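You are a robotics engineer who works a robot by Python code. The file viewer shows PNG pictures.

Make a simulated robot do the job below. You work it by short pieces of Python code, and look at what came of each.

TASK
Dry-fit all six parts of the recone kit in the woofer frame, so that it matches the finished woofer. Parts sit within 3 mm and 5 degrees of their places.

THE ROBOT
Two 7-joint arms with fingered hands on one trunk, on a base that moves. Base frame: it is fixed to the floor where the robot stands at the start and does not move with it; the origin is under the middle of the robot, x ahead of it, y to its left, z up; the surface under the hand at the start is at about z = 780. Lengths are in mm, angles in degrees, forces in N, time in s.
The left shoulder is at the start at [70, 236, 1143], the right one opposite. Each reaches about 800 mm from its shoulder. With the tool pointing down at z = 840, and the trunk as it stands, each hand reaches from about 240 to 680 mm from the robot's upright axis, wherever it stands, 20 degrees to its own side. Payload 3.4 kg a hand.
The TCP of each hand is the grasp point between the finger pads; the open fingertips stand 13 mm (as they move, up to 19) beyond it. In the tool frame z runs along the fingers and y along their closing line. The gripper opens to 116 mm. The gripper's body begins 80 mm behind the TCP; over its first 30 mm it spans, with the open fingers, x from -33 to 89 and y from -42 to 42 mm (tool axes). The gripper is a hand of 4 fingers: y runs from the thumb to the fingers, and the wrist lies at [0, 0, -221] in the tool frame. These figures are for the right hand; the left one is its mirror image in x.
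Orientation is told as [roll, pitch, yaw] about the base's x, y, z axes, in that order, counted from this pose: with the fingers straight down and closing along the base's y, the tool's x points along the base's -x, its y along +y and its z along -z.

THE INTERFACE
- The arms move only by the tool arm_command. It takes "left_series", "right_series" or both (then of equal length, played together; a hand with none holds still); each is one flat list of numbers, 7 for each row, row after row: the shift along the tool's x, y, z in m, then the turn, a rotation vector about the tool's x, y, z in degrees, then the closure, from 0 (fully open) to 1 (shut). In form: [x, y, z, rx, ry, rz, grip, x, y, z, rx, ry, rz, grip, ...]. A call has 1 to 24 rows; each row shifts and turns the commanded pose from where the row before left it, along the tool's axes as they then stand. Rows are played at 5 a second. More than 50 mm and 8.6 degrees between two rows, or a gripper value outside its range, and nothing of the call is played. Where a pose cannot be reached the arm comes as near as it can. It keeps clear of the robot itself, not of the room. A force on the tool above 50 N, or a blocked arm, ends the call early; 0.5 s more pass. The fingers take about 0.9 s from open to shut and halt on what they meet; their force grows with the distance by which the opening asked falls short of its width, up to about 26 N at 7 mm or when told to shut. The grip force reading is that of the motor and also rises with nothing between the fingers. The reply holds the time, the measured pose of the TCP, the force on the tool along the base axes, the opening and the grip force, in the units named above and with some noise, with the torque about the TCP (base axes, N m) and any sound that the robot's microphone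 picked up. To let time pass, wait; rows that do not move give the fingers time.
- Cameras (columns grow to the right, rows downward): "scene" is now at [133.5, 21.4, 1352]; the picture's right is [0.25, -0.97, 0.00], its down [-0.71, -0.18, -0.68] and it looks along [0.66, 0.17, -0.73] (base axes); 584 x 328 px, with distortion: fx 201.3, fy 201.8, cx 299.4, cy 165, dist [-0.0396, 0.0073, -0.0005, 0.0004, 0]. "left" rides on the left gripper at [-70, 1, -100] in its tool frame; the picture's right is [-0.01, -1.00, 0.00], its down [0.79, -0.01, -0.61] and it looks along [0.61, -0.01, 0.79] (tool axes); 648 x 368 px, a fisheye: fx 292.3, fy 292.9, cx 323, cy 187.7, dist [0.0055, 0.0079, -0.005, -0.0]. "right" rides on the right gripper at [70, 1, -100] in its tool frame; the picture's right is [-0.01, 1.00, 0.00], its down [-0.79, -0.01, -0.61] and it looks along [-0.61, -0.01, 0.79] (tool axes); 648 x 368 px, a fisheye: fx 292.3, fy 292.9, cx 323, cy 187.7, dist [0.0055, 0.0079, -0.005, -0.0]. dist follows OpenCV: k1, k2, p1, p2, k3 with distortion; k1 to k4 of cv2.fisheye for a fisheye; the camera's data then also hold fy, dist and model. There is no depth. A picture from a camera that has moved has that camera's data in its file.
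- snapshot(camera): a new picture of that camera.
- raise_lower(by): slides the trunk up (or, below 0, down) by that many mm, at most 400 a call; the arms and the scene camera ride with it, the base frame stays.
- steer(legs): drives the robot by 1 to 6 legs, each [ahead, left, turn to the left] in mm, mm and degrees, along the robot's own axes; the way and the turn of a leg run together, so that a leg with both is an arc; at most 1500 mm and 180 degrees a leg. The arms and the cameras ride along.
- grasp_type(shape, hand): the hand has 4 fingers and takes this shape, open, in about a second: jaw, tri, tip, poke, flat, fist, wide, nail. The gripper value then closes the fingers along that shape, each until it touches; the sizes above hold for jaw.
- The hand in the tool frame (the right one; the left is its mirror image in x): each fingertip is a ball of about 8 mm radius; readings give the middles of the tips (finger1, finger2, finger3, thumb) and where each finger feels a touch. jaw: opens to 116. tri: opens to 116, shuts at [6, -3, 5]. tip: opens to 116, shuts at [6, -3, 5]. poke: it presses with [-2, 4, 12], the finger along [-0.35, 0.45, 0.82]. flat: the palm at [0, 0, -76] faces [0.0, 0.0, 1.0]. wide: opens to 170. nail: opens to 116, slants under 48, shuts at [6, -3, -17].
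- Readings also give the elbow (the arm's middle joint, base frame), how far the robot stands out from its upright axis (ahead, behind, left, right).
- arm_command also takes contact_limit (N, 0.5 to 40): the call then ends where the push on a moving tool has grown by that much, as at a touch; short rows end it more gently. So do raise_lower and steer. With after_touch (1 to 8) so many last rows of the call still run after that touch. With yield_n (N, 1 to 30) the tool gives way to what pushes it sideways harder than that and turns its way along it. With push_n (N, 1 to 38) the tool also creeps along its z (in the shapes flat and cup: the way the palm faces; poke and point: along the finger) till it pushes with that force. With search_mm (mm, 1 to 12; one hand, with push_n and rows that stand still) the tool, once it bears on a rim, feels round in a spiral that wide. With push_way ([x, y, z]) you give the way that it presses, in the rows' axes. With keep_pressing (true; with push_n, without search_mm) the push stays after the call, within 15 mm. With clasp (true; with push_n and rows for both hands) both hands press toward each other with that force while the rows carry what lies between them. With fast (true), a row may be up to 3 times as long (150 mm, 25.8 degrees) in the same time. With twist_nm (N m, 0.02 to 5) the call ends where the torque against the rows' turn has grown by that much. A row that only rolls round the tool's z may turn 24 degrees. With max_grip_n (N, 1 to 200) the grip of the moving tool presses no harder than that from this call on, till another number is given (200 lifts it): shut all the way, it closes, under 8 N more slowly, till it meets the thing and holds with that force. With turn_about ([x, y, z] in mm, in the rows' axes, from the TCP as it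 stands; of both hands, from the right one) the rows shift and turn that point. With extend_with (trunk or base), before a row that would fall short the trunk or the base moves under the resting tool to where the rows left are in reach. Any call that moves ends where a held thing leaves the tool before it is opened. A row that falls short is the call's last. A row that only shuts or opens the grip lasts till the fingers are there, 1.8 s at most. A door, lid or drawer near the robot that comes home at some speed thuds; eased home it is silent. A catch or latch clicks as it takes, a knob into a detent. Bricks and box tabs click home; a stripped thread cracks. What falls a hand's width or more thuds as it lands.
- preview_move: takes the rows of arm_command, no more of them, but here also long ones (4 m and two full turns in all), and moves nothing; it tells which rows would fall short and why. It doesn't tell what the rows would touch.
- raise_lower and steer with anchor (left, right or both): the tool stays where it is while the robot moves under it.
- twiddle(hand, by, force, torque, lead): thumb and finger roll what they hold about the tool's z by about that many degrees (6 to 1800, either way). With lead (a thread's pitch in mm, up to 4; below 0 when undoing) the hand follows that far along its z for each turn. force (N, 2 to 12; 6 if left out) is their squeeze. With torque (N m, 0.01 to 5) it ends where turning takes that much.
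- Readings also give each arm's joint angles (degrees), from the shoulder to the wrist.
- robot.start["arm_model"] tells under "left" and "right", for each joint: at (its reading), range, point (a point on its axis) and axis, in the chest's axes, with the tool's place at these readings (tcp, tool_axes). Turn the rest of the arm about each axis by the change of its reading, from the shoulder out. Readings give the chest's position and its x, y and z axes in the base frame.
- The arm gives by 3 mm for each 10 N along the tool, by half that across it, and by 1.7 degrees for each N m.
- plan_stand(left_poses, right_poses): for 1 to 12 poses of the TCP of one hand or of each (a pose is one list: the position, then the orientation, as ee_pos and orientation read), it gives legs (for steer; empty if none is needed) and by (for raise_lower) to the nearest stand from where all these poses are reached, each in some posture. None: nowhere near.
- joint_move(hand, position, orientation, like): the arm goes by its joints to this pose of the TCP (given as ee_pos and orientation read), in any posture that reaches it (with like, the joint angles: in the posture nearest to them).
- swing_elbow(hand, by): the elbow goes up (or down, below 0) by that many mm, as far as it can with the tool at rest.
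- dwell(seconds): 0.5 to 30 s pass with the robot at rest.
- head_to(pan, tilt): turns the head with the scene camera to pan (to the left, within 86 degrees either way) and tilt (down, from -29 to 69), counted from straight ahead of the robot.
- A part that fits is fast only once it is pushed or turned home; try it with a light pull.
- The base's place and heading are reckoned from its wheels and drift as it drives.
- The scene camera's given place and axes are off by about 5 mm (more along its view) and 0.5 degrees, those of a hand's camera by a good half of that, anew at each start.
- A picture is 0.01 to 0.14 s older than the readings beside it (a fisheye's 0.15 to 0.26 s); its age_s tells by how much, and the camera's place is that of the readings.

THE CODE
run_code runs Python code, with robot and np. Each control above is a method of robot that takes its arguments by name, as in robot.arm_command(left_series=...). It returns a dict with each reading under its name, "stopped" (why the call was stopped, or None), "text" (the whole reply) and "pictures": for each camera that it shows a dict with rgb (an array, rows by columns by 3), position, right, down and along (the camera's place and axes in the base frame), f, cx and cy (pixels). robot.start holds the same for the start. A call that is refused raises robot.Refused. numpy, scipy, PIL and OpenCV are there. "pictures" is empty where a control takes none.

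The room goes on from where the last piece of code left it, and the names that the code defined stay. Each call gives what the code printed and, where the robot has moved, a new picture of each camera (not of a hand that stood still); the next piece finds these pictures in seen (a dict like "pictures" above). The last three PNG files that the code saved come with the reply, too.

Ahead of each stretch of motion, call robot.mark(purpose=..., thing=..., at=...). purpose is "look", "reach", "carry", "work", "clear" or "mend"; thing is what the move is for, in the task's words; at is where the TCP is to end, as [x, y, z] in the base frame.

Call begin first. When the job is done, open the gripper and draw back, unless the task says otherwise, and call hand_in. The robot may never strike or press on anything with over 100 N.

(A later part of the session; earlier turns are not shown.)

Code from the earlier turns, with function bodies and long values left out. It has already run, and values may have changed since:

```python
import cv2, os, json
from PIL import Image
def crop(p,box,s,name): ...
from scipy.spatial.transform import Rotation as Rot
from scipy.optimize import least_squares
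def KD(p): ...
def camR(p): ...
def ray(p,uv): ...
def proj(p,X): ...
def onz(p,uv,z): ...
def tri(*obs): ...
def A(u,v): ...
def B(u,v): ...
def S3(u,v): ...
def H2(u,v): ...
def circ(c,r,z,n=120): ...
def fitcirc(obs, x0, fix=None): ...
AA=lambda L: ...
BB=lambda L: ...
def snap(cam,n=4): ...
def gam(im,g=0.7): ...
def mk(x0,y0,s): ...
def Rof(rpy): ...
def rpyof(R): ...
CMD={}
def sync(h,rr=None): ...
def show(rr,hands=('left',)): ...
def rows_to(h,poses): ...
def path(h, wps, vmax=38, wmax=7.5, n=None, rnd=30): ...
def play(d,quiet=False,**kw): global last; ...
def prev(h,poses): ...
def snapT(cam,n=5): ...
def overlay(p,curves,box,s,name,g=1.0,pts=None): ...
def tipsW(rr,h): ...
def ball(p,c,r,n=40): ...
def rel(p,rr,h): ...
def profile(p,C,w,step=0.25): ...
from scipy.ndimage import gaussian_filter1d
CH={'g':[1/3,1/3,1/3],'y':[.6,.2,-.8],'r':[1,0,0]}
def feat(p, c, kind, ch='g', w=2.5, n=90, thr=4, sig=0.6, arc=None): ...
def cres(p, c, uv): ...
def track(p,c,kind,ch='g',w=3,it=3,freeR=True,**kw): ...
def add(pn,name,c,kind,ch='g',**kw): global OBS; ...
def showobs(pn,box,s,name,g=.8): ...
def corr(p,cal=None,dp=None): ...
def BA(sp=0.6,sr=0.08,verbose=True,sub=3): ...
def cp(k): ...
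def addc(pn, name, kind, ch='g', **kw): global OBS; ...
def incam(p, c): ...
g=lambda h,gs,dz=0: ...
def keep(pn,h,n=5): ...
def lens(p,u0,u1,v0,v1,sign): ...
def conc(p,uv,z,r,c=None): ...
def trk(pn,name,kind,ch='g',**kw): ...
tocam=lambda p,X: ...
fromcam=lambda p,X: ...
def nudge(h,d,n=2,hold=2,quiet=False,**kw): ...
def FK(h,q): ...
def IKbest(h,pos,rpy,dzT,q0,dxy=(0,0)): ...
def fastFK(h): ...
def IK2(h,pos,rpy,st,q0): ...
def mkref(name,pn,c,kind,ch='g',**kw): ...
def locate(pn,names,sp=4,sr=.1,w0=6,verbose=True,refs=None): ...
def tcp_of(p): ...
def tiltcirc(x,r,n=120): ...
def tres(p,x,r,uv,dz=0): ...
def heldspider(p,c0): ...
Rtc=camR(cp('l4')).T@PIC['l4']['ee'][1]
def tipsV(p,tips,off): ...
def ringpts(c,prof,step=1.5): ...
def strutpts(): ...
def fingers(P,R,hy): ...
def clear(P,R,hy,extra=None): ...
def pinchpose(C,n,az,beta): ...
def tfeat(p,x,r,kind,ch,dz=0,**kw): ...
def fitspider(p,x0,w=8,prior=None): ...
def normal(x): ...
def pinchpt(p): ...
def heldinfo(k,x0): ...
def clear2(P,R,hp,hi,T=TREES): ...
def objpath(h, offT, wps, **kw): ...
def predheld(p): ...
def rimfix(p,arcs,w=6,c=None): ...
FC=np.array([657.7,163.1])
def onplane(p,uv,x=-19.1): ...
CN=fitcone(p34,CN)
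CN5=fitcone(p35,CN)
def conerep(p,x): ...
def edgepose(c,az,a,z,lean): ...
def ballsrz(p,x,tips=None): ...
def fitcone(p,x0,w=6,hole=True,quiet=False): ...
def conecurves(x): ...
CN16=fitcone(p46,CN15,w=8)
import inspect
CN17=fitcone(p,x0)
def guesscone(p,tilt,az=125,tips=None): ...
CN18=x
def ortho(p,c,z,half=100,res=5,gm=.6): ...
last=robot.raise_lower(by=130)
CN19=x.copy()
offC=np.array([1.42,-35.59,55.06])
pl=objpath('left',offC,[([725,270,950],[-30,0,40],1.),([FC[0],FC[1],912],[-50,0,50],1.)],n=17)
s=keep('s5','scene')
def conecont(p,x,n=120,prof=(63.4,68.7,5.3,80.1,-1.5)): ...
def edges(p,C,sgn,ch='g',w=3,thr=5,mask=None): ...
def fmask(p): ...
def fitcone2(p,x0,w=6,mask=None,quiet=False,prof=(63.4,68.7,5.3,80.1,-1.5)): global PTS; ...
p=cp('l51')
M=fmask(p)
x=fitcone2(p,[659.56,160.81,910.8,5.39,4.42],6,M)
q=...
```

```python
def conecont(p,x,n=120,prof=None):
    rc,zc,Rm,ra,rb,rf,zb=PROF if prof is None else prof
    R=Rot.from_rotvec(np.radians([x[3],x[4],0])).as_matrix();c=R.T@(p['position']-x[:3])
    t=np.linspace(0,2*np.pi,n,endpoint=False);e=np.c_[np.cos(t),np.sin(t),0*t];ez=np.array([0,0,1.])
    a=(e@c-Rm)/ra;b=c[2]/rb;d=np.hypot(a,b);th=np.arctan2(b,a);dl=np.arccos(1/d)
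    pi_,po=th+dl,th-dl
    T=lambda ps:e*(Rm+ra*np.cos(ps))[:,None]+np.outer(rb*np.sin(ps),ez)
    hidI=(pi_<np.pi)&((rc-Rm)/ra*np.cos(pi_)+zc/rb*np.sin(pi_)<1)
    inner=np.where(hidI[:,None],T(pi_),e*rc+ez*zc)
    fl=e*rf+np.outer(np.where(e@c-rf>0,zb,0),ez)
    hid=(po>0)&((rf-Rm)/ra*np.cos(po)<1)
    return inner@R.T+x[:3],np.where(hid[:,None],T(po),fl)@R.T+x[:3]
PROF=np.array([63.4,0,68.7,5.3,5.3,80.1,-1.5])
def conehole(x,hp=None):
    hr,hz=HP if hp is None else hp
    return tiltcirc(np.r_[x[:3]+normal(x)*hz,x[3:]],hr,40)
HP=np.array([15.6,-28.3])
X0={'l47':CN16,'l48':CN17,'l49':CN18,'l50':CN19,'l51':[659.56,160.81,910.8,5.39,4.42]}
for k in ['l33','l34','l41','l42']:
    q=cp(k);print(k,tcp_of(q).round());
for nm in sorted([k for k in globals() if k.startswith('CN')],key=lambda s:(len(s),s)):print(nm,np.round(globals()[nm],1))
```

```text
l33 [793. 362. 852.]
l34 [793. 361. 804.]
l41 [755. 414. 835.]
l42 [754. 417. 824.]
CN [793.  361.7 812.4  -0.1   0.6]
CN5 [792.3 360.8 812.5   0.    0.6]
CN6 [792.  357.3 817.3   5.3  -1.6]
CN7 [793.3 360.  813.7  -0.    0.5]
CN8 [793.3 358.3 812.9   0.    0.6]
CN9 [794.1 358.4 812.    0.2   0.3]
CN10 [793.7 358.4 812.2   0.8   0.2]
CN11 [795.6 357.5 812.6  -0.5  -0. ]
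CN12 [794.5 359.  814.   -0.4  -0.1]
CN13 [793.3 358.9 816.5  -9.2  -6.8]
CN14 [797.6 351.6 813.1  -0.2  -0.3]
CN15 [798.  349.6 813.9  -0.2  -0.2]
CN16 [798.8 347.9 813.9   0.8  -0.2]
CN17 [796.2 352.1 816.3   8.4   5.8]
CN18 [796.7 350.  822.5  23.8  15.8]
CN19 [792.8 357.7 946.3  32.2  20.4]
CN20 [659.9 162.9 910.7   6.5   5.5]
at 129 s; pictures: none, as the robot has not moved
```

```python
X0={'l33':CN,'l34':CN5,'l47':CN16,'l48':CN17,'l49':CN18,'l50':CN19,'l51':[659.56,160.81,910.8,5.39,4.42]}
ks=list(X0);Ps={k:cp(k) for k in ks};XS={k:np.array(X0[k],float)[:5] for k in ks}
for it,ww in enumerate([5,4,3,2,1.5]):
    E={}
    for k in ks:
        q=Ps[k];m=None if k in('l33','l34') else M
        I,O=conecont(q,XS[k],160);E[k]=(edges(q,I,-1,'g',ww,3,m),edges(q,O,1,'g',ww,3,m),edges(q,conehole(XS[k]),-1,'y',min(ww,3),5,m) if k not in('l50','l51') else None)
    def unpack(v):return np.r_[v[:5],80.1,v[5]],v[6:8],v[8:].reshape(-1,5)
    def f(v):
        pr,hp,xs=unpack(v);o=[]
        for k,x in zip(ks,xs):
            q=Ps[k];I,O=conecont(q,x,160,pr)
            for C,e_ in zip([I,O,conehole(x,hp)],E[k]):
                if e_ is not None and len(e_[0]):o.append(((proj(q,C[e_[0]])-e_[1])*e_[2]).sum(1))
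        return np.concatenate(o+[(v[:8]-[63.4,0,68.7,5.3,5.3,-1.5,15.6,-28.3])*.1])
    s=least_squares(f,np.r_[PROF[:5],PROF[6],HP,np.concatenate([XS[k] for k in ks])],loss='cauchy',f_scale=.3)
    PROF,HP,xs=unpack(s.x);XS=dict(zip(ks,xs));print(PROF,HP,np.median(np.abs(s.fun)))
for k in ks:print(k,XS[k]);conerep(Ps[k],XS[k])
x=XS['l51'];p=Ps['l51']
overlay(p,list(conecont(p,x))+[conehole(x)],(250,0,480,270),4,'b.png',0.7,np.vstack([E['l51'][0][1],E['l51'][1][1]]))
```

```text
[64.16 -0.69 69.25  4.86  4.32 80.1  -1.31] [ 15.3  -28.85] 0.08857646713135447
[64.16 -0.7  69.27  4.9   4.27 80.1  -1.34] [ 15.34 -28.93] 0.08455064987514968
[64.16 -0.7  69.28  4.91  4.27 80.1  -1.35] [ 15.33 -28.93] 0.08468034977395691
[64.16 -0.7  69.28  4.91  4.26 80.1  -1.35] [ 15.33 -28.92] 0.08386266921712804
[64.16 -0.69 69.3   4.93  4.26 80.1  -1.36] [ 15.45 -28.5 ] 0.08437792696035046
l33 [791.54 361.54 814.01  -0.29  -0.22]
centre in tool [ 1.44 -0.86 37.93] normal in tool [  0.37   0.03 -57.3 ]
l34 [792.19 361.92 812.77  -0.25  -0.07]
centre in tool [ 1.22  0.22 -9.11] normal in tool [  0.32   0.15 -57.3 ]
l47 [798.87 347.79 813.98   1.07  -0.23]
centre in tool [ -0.35 -66.11  30.27] normal in tool [  0.78 -17.66 -54.51]
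l48 [796.31 351.78 816.34   8.74   5.85]
centre in tool [  0.32 -60.9   38.54] normal in tool [  0.29 -26.64 -50.73]
l49 [796.93 350.16 822.7   24.75  15.93]
centre in tool [  1.27 -45.05  53.1 ] normal in tool [  1.1  -41.6  -39.39]
l50 [792.81 357.65 946.16  33.24  20.56]
centre in tool [  1.39 -35.59  55.25] normal in tool [  2.03 -47.51 -31.96]
l51 [659.66 161.86 910.94   6.76   5.1 ]
centre in tool [  0.83 -33.68  56.31] normal in tool [  1.77 -48.67 -30.19]
at 129 s; pictures: b.png
```

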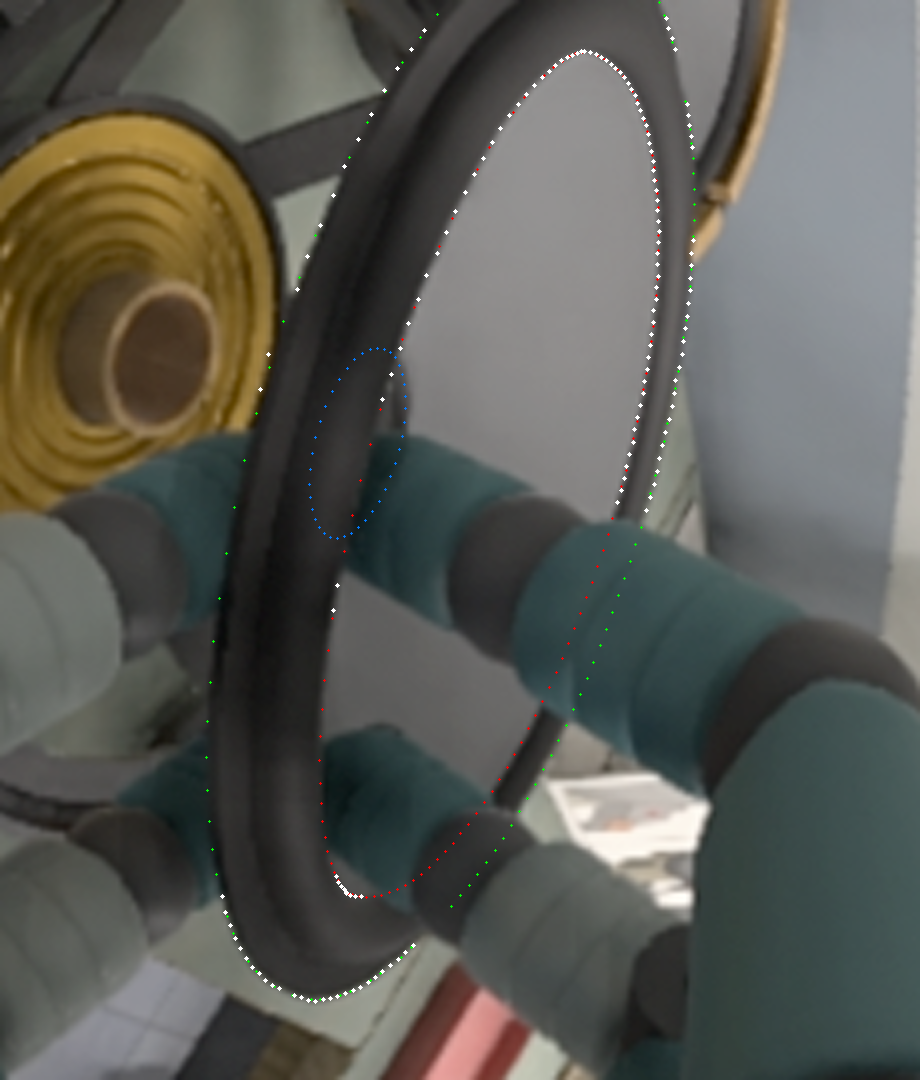

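```python
CN20=XS['l51'].copy()
def fitcone2(p,x0,w=6,mask=None,quiet=False,hole=False):
    x=np.array(x0,float)
    for ww in [w,max(3,w/2),2,1.5]:
        I,O=conecont(p,x,160);E=[edges(p,I,-1,'g',ww,3,mask),edges(p,O,1,'g',ww,3,mask)]
        if hole:E.append(edges(p,conehole(x),hole,'y',min(ww,3),5,mask))
        def f(x):
            return np.concatenate([((proj(p,C[e_[0]])-e_[1])*e_[2]).sum(1) for C,e_ in zip([*conecont(p,x,160),conehole(x)],E) if len(e_[0])])
        s=least_squares(f,x,loss='cauchy',f_scale=.3);x=s.x
    if not quiet:print('  cone',x,[len(e_[0]) for e_ in E],np.median(np.abs(s.fun)).round(2),'tilt',np.hypot(*x[3:]).round(1))
    global PTS;PTS=np.vstack([e_[1] for e_ in E])
    return x
def fitframe(p,c0,mask,w=10,quiet=False,tilt=False):
    # c: centre x,y, spider top z
    x=np.array(c0,float)
    def curves(x):
        y=np.r_[x[:3],x[3:5] if tilt else [0,0]];n=normal(y)
        return [tiltcirc(y,45.62,120),tiltcirc(np.r_[y[:3]+n*FD[0],y[3:]],15.1,60),tiltcirc(np.r_[y[:3]+n*FD[0],y[3:]],13.1,60),tiltcirc(np.r_[y[:3]+n*FD[1],y[3:]],87.4,180)]
    for j,ww in enumerate([w,4,2,1.5]):
        C=curves(x);E=[edges(p,C[0],-1,'y',ww,5,mask)]
        def f(x):return np.concatenate([((proj(p,C_[e_[0]])-e_[1])*e_[2]).sum(1) for C_,e_ in zip(curves(x),E) if len(e_[0])])
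        s=least_squares(f,x,loss='cauchy',f_scale=.3);x=s.x
    if not quiet:print('  frame',x,[len(e_[0]) for e_ in E],np.median(np.abs(s.fun)).round(2))
    global PTS;PTS=np.vstack([e_[1] for e_ in E])
    return x,curves(x)
FD=[11.3,36]
def conemask(p,x):
    m=np.zeros(p['rgb'].shape[:2],np.uint8);cv2.fillPoly(m,[proj(p,conecont(p,x)[1]).round().astype(np.int32)],1);return cv2.dilate(m,np.ones((5,5),np.uint8))>0
M2=M|conemask(p,CN20)
F,C=fitframe(p,[*FC,817.5],M2,12)
F2,C2=fitframe(p,[*F,0,0],M2,3,tilt=True)
c,uv,e_=track(p,[F[0],F[1],F[2]+11.3,14.1],'br','g',w=3,freeR=True,thr=3);print('coil',c,len(uv),e_)
overlay(p,C+[circ(F,73,F[2]+29.5)],(180,0,360,220),5,'b.png',0.6,PTS)
```

```text
frame [663.   161.86 819.76] [69] 0.07
  frame [663.02 161.86 819.68   0.13  -0.09] [69] 0.07
coil [663.96 161.05 831.06  14.01] 89 0.17496031759486796
at 129 s; pictures: b.png
```

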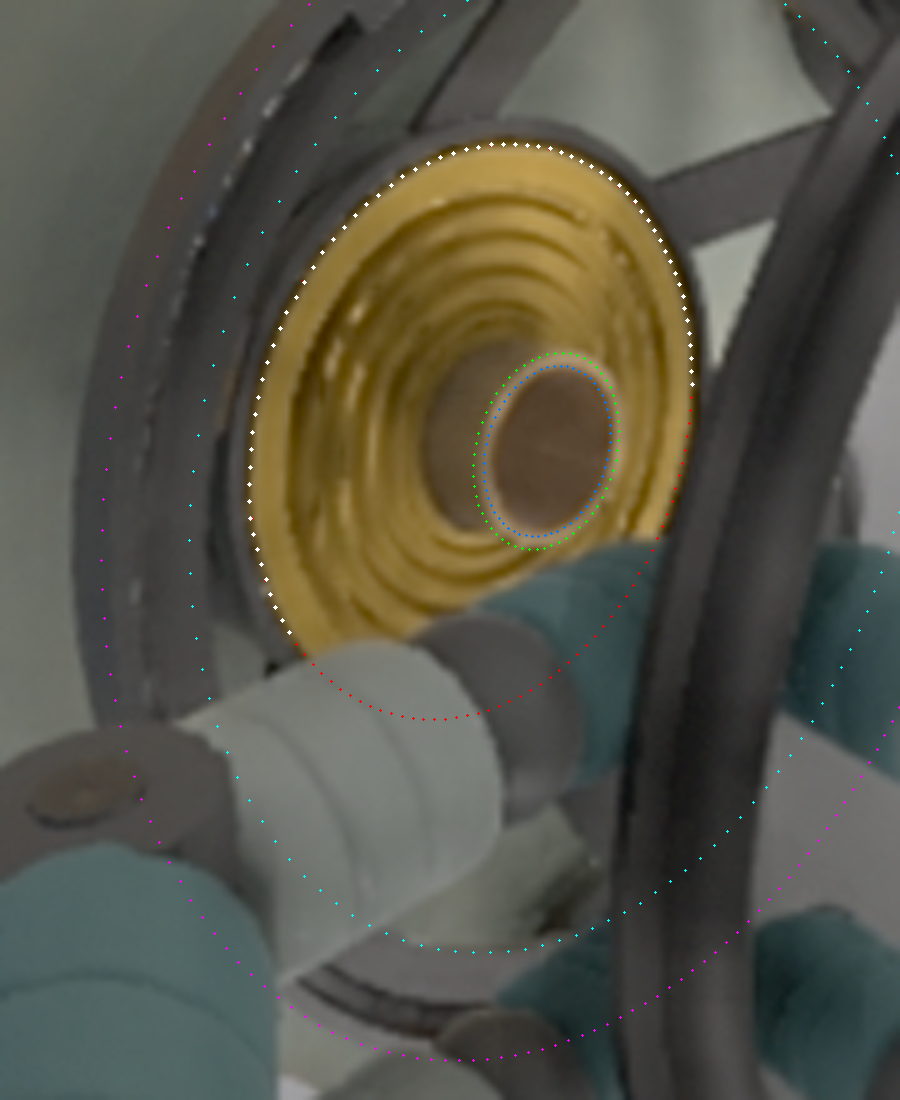

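```python
def totool(p,X):return (np.atleast_2d(X)-tcp_of(p))@(camR(p)@Rtc)
def fromtool(p,T):return tcp_of(p)+np.atleast_2d(T)@(camR(p)@Rtc).T
def onx(p,uv,xx):
    o=totool(p,p['position'])[0];d=ray(p,uv)@(camR(p)@Rtc);return o+d*((xx-o[0])/d[:,0])[:,None]
print(totool(p,p['position']))
for nm,uv in [('DIP o',(275,141)),('PIP o',(203,178)),('DIP i',(374,141)),('PIP i',(455,178))]:print(nm,onx(p,[uv],-19.1))
for nm,uv in [('DIP o',(284,216)),('PIP o',(232,252)),('DIP i',(367,216)),('PIP i',(420,250))]:print(nm,onx(p,[uv],19.1))
cur=[]
for sx in(-19.1,19.1):
  for sy in (1,-1):
    for (y,z,r_) in [(7.3,7,8),(20.5,-11,8.8),(47,-36,10.5)]:
        cur.append(ball(p,fromtool(p,[sx,sy*y,z])[0],r_))
overlay(p,cur,(140,80,520,330),4,'b.png',0.7)
```

```text
[[ -69.45    2.07 -100.28]]
DIP o [[-19.1   19.06  -5.51]]
PIP o [[-19.1   39.26 -29.01]]
DIP i [[-19.1  -17.54  -5.08]]
PIP i [[-19.1  -41.19 -28.38]]
DIP o [[19.1  18.55 -4.46]]
PIP o [[ 19.1   37.81 -26.42]]
DIP i [[ 19.1  -18.7   -4.32]]
PIP i [[ 19.1  -38.55 -25.3 ]]
at 129 s; pictures: b.png
```

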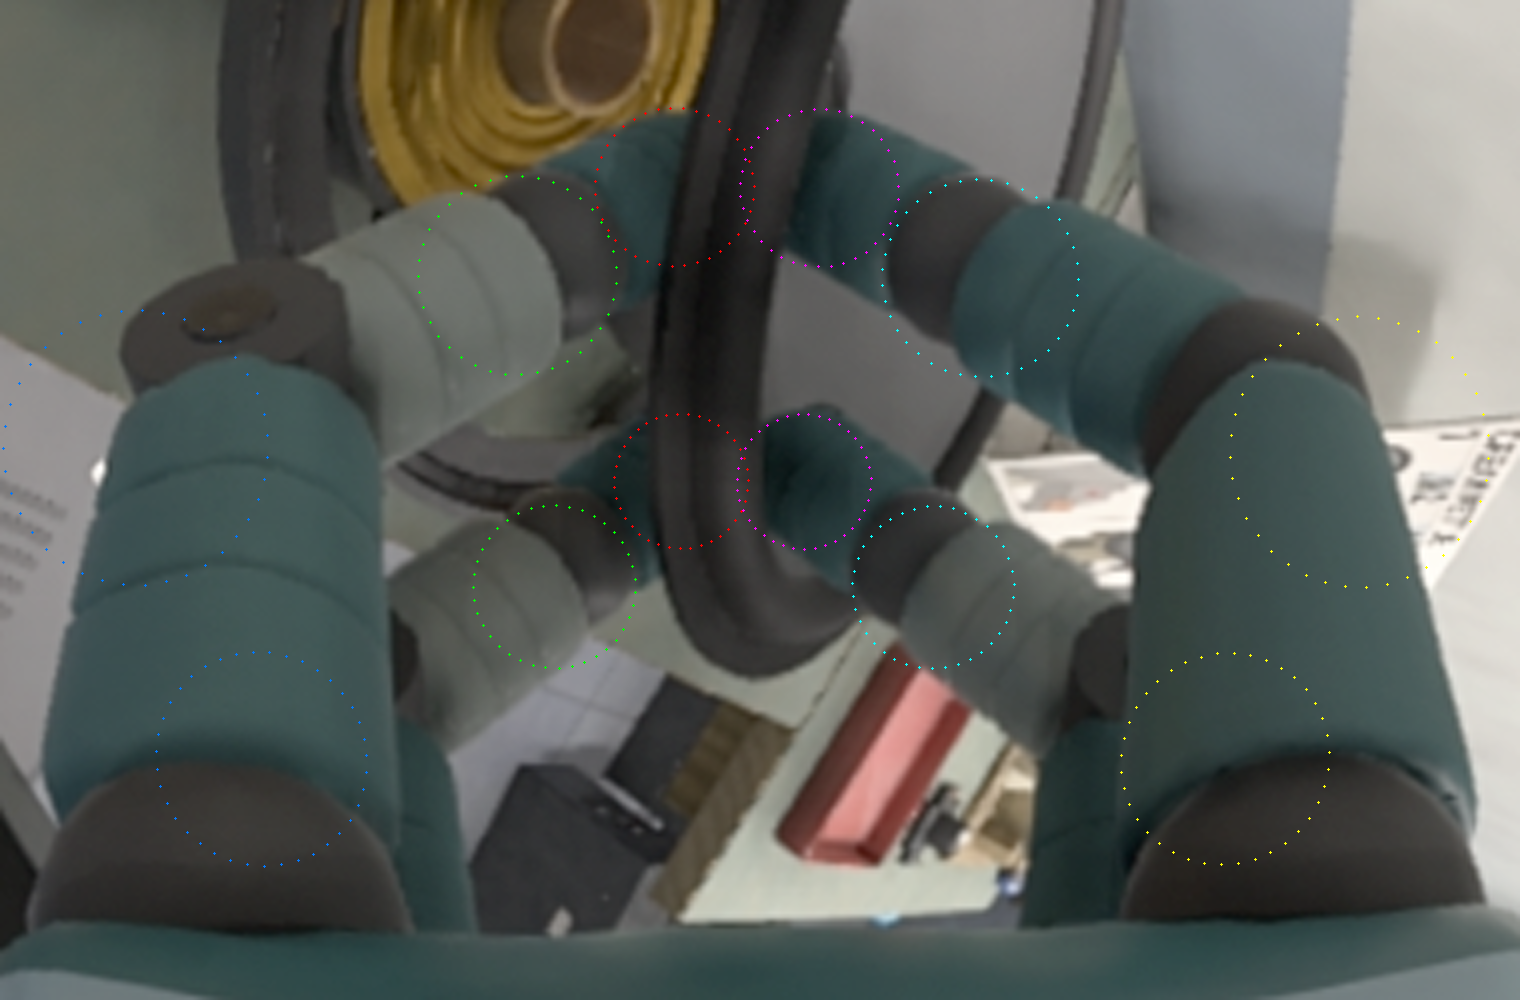

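```python
def fitring(obs,r,dz,sgn,ch='g',w=2.5,thr=4,arcs=None):
    v=np.array([r,dz],float)
    for ww in [w,1.5,1.2]:
        E=[]
        for q,c,m in obs:
            k,Q,N=edges(q,circ(c,v[0],c[2]+v[1],240),sgn,ch,ww,thr,m);E.append((k,Q,N))
        f=lambda v:np.concatenate([((proj(q,circ(c,v[0],c[2]+v[1],240)[e_[0]])-e_[1])*e_[2]).sum(1) for (q,c,m),e_ in zip(obs,E) if len(e_[0])])
        s=least_squares(f,v,loss='cauchy',f_scale=.25);v=s.x
    print('ring r,dz',v,len(s.fun),np.median(np.abs(s.fun)).round(2));return v
def handmask(q):
    a=q['rgb'].astype(float);m=(a[...,1]-a[...,0]>12)&(a[...,2]-a[...,0]>10)
    return cv2.dilate(m.astype(np.uint8),np.ones((5,5),np.uint8))>0
obs=[]
for k,c0 in [('l25',(653.5,156.7)),('l26',(653.5,156.7)),('l31',FC),('l32',FC)]:
    q=cp(k);c=rimfix(q,[(0,360)],c=c0);obs.append((q,c,handmask(q)));print(q['position']-c[:3])
for r_,dz,sg,nm in [(87.4,6,1,'lip outer'),(84.3,6,1,'lip inner top'),(84.3,2,-1,'lip foot'),(81,2,1,'step top'),(81,0,-1,'step foot')]:
    print(nm,end=' ');fitring(obs,r_,dz,sg)
q,c,m=obs[1]
overlay(q,[circ(c,r_,c[2]+dz,240) for r_,dz in [(87.4,6),(84.3,6),(84.3,2),(81,2),(81,0),(73,0)]],(330,0,530,160),7,'b.png',0.7)
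```

```text
rim [653.43 155.71 847.04  73.  ] 71 0.07
[ 19.6  -19.27 129.77]
  rim [653.   155.32 846.62  73.  ] 56 0.09
[ 18.42 -23.39 122.39]
  rim [656.98 162.47 846.76  73.  ] 68 0.23
[ 99.76  21.37 107.26]
  rim [657.68 163.12 847.39  73.  ] 67 0.14
[ 98.56  21.31 127.53]
lip outer ring r,dz [85.36  8.56] 490 0.14
lip inner top ring r,dz [85.13  6.56] 68 0.3
lip foot ring r,dz [84.09  4.95] 415 0.21
step top ring r,dz [81.7   4.27] 388 0.15
step foot ring r,dz [80.81  3.01] 482 0.15
at 129 s; pictures: b.png
```

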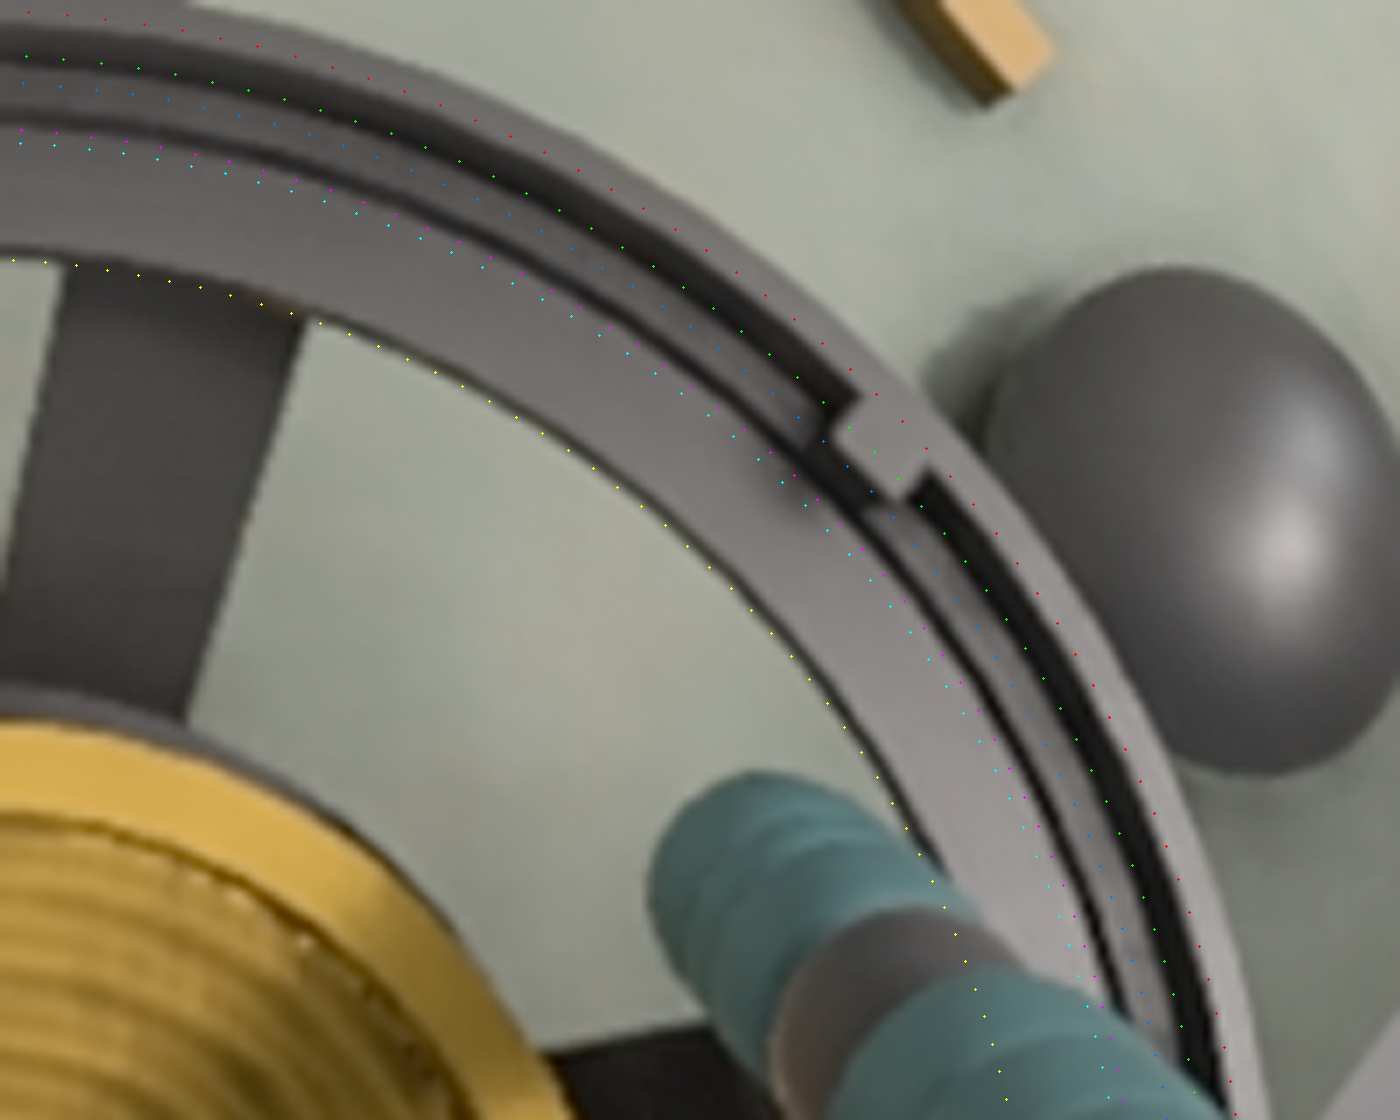

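```python
for r_,dz,sg,nm in [(87.8,9,1,'lip outer'),(84.6,9,1,'lip inner top'),(84.4,4.6,-1,'lip foot'),(81.2,4.5,1,'step top'),(81,2.8,-1,'step foot')]:
    print(nm,end=' ');fitring(obs,r_,dz,sg,w=1.5)
# coil top and spider edge relative to the rim reference
print('coil inner',end=' ');fitring(obs[2:],13.1,-18,1,w=1.5)
print('spider',end=' ');fitring(obs[2:],45.62,-29.5,-1,'y',w=2.5)
p=cp('l51');c=np.array([663.3,161.6,850.2])
overlay(p,[circ(c,r_,c[2]+dz,240) for r_,dz in [(87.8,9),(84.5,9),(87.8,0),(73,0),(73,2.8),(14.1,-18.1)]],(180,0,360,220),5,'b.png',0.6)
```

```text
lip outer ring r,dz [88.16  8.5 ] 259 0.13
lip inner top ring r,dz [85.36  8.56] 490 0.14
lip foot ring r,dz [84.09  4.95] 415 0.21
step top ring r,dz [81.7   4.27] 388 0.15
step foot ring r,dz [80.81  3.01] 482 0.15
coil inner ring r,dz [ 13.1  -17.42] 244 0.11
spider ring r,dz [ 45.71 -28.91] 378 0.12
at 129 s; pictures: b.png
```

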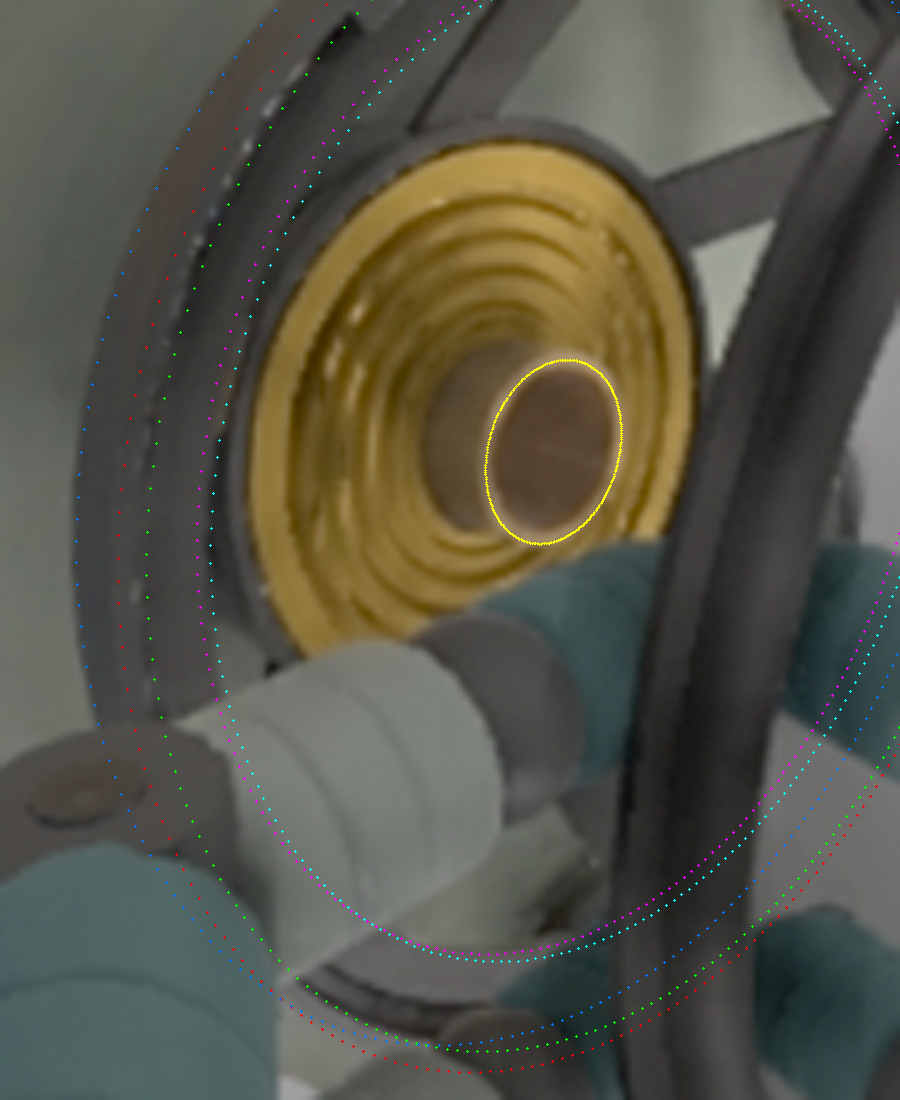

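```python
def framecurves(p,x):
    n=normal(x);T=lambda r,dz,m:tiltcirc(np.r_[x[:3]+n*dz,x[3:]],r,m)
    O=T(88.1,0,240);O2=T(88.1,8.5,240);e=(O-x[:3])/88.1;near=(e@(p['position']-x[:3]))>88.1
    I=T(73,0,240);I2=T(73,2.9,240);nearI=(e@(p['position']-x[:3]))>73
    return [T(45.71,-28.9,120),T(13.1,-17.4,60),np.where(near[:,None],O,O2),np.where(nearI[:,None],I2,I)]
def fitframe(p,x0,mask,w=4,use=(0,1,2,3),tp=3.,quiet=False):
    x=np.array(x0,float);spec=[(-1,'y',5),(1,'g',4),(1,'g',3),(-1,'g',6)]
    for ww in [w,max(2,w/2),1.5,1.2]:
        C=framecurves(p,x);E={i:edges(p,C[i],spec[i][0],spec[i][1],ww,spec[i][2],mask) for i in use}
        def parts(x):
            C=framecurves(p,x);return {i:((proj(p,C[i][e_[0]])-e_[1])*e_[2]).sum(1) for i,e_ in E.items() if len(e_[0])}
        s=least_squares(lambda x:np.r_[np.concatenate(list(parts(x).values())),x[3:]*tp*.1],x,loss='cauchy',f_scale=.3);x=s.x
    if not quiet:print('  frame',x,{i:(len(v),np.median(v).round(2),np.median(np.abs(v)).round(2)) for i,v in parts(x).items()},'sd',np.sqrt(np.diag(np.linalg.inv(s.jac.T@s.jac)))*.3)
    global PTS;PTS=np.vstack([e_[1] for e_ in E.values()])
    return x
F1=fitframe(p,[663.3,161.6,849.2,0,0],M2)
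overlay(p,framecurves(p,F1),(180,0,360,220),5,'b.png',0.6,PTS)
F2=fitframe(p,F1,M2,use=(0,2,3));F3=fitframe(p,F1,M2,use=(0,1))
```

```text
frame [662.78 162.27 849.9    0.58   0.63] {0: (68, np.float64(-0.03), np.float64(0.14)), 1: (42, np.float64(-0.05), np.float64(0.36)), 2: (34, np.float64(0.07), np.float64(0.18)), 3: (1, np.float64(-0.48), np.float64(0.48))} sd [0.13 0.22 0.34 0.11 0.16]
  frame [663.17 161.42 848.37   0.63   0.08] {0: (69, np.float64(-0.09), np.float64(0.13)), 2: (34, np.float64(0.06), np.float64(0.13)), 3: (2, np.float64(0.07), np.float64(0.07))} sd [0.23 0.34 0.59 0.1  0.18]
  frame [662.74 162.69 850.25  -0.01   0.89] {0: (68, np.float64(0.02), np.float64(0.12)), 1: (44, np.float64(0.13), np.float64(0.38))} sd [0.13 0.24 0.37 0.21 0.21]
at 129 s; pictures: b.png
```

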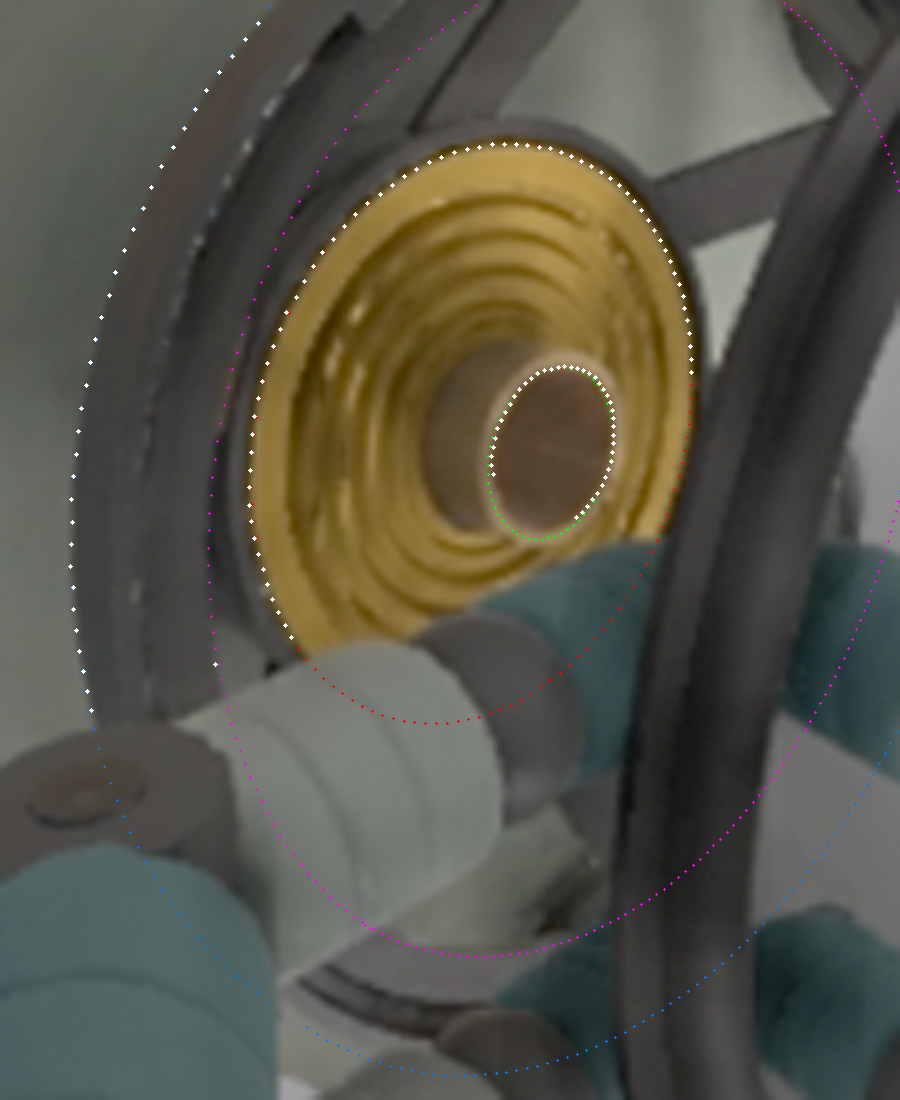

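```python
def dirv(a):return np.array([np.cos(np.radians(a)),np.sin(np.radians(a)),0])
def conetarget(F,th,az,rfar,dz):
    # cone pose with its far edge (direction az) at radius rfar, dz above the step, in the frame's own axes
    RF=Rot.from_rotvec(np.radians([F[3],F[4],0])).as_matrix();d=dirv(az);t=np.radians(th)
    n=np.array([0,0,np.cos(t)])+d*np.sin(t);u=d*np.cos(t)-np.array([0,0,np.sin(t)])
    c=d*rfar+[0,0,4.6+dz]-u*80.1+n*1.4
    return F[:3]+RF@c,RF@n,RF@u
def coneframe(p,x):
    n=normal(x);B=fromtool(p,[0,-7,7])[0];u=x[:3]-B;u-=n*(u@n);u/=np.linalg.norm(u);return np.c_[u,np.cross(n,u),n]
def movecone(p,x,c,n,u):
    A=coneframe(p,x);B=np.c_[u,np.cross(n,u),n];Q=B@A.T
    T=tcp_of(p);Tn=c+Q@(T-x[:3])
    return CMD['left']['p']+(Tn-T),Q@CMD['left']['R']
F=np.array([663.0,161.9,849.2,.5,.3])
c,n,u=conetarget(F,10,325,82.9,7)
P,R=movecone(p,CN20,c,n,u);print(c,P,rpyof(R))
pl=path('left',[(P,rpyof(R),1.)],n=8);prev('left',pl)
robot.mark(purpose='carry',thing='cone',at=list(map(float,P)))
r=play({'left':pl+[pl[-1]]*3},contact_limit=3)
p=keep('l52','left');Image.fromarray(gam(p['rgb'],.7)).resize((1296,736),Image.LANCZOS).save('a.png')
def carrycone(p0,x0,p1):
    A=camR(p1)@camR(p0).T;c=p1['position']+A@(x0[:3]-p0['position']);n=A@normal(x0)
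    ax=np.cross([0,0,1.],n);return np.r_[c,ax[:2]/np.linalg.norm(ax)*np.degrees(np.arccos(n[2]))]
p=cp('l52');CN21=fitcone2(p,carrycone(cp('l51'),CN20,p),3,M);conerep(p,CN21);print('target',c)
M2=M|conemask(p,CN21)
F4=fitframe(p,F,M2,use=(0,2,3))
overlay(p,framecurves(p,F4)+list(conecont(p,CN21)),(220,0,450,270),4,'b.png',0.6,PTS)
```

```text
[666.63 159.22 876.05] [611.69 197.43 887.76] [-47.73   1.38  56.66]
every row is in reach
left fingertips at the last pose, as now bent (base frame): [[620.0, 216.0, 880.0], [599.0, 184.0, 881.0], [607.0, 179.0, 891.0], [628.0, 209.0, 891.0]]
t 132.1 stopped: None
   left_ee_pos: [612.4, 198.6, 888.3]
   left_orientation: [-48.0, 1.2, 56.5]
   left_wrist_force: [-0.1, -0.1, 1.0]
   left_mean force: [-0.1, -0.03, -0.07]
   left_wrist_torque: [0.01, 0.02, 0.01]
   left_width: 8.6
   left_grasp_force: 5.9
   left_shape: jaw
   left_fingertips: [[-19.3, 6.9, 2.4], [19.1, 7.3, 1.7], [18.7, -6.6, 2.3], [-18.2, -8.7, 3.4]]
   left_touch: [[-18.2, 1.0, 2.8], [19.1, 1.4, 2.2], [19.9, -0.9, 2.1], [-19.9, -3.6, 0.3]]
   left_joint angles: [79.0, 99.5, -142.5, 131.8, -48.8, -17.3, -75.3]
   left_elbow: [349.7, 454.8, 1260.1]
   left joints allow a turn about the tool's z of: [100.0, -260.0]
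left measured-commanded [0.71 1.17 0.54]
  cone [664.55 160.16 875.8    6.09   8.35] [87, 68] 0.09 tilt 10.3
centre in tool [  0.68 -33.58  56.3 ] normal in tool [  1.91 -48.74 -30.07]
target [666.63 159.22 876.05]
  frame [661.65 160.72 846.5    0.59   0.46] {0: (42, np.float64(-0.07), np.float64(0.18)), 2: (31, np.float64(0.05), np.float64(0.12)), 3: (16, np.float64(-0.04), np.float64(0.1))} sd [0.08 0.12 0.17 0.08 0.09]
at 132 s; pictures: scene, left, a.png, b.png
```

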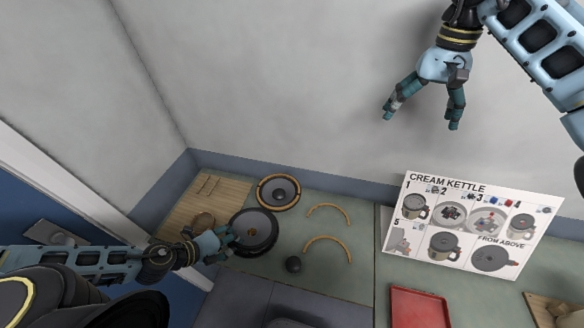

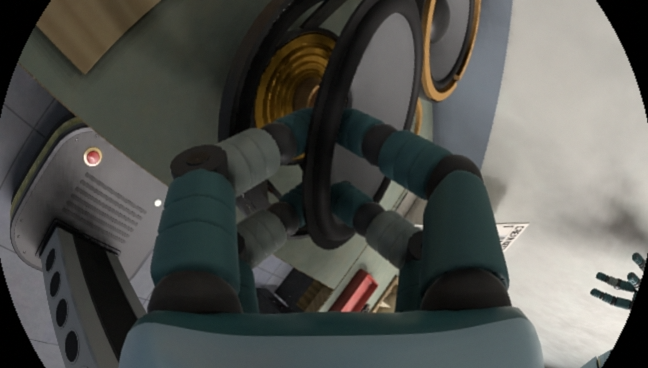

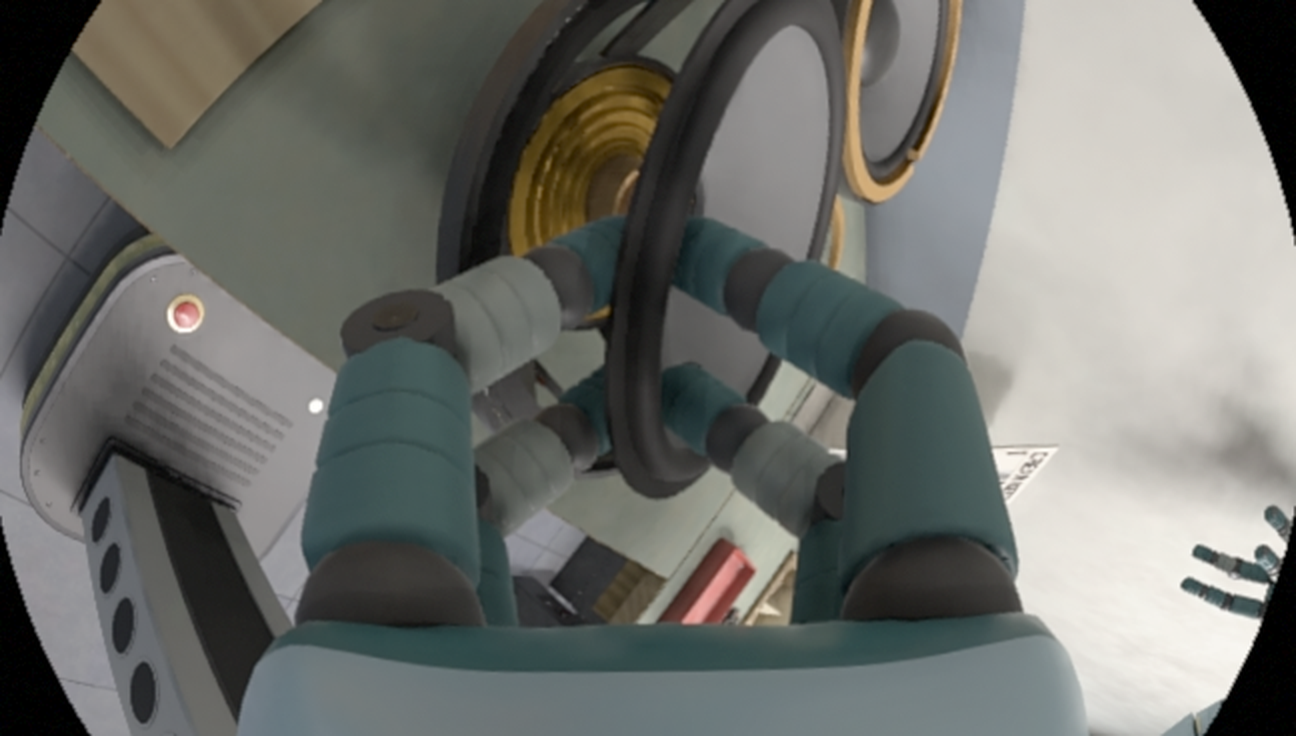

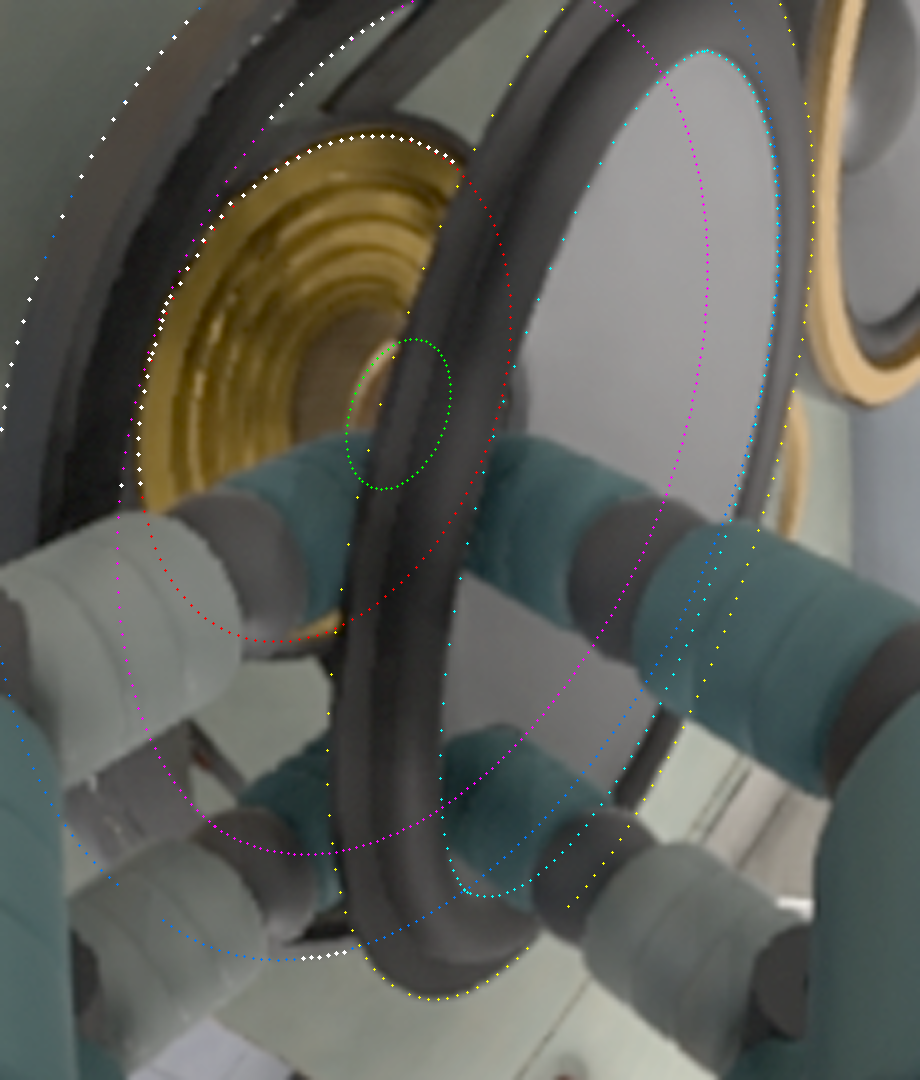

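```python
def T_(x,r,dz,m=120):return tiltcirc(np.r_[x[:3]+normal(x)*dz,x[3:]],r,m)
overlay(p,[T_(F4,15.69,-29.5,60),T_(F4,14.1,-17.4,60),T_(F4,45.71,-28.9,200),T_(F4,73,2.9,300)],(245,20,345,170),8,'b.png',0.6)
q=cp('l51')
overlay(q,[T_(F,15.69,-29.5,60),T_(F,14.1,-17.4,60),T_(F,45.71,-28.9,200),T_(F,73,2.9,300)],(220,20,330,170),8,'c.png',0.6)
```

```text
at 132 s; pictures: b.png, c.png
```

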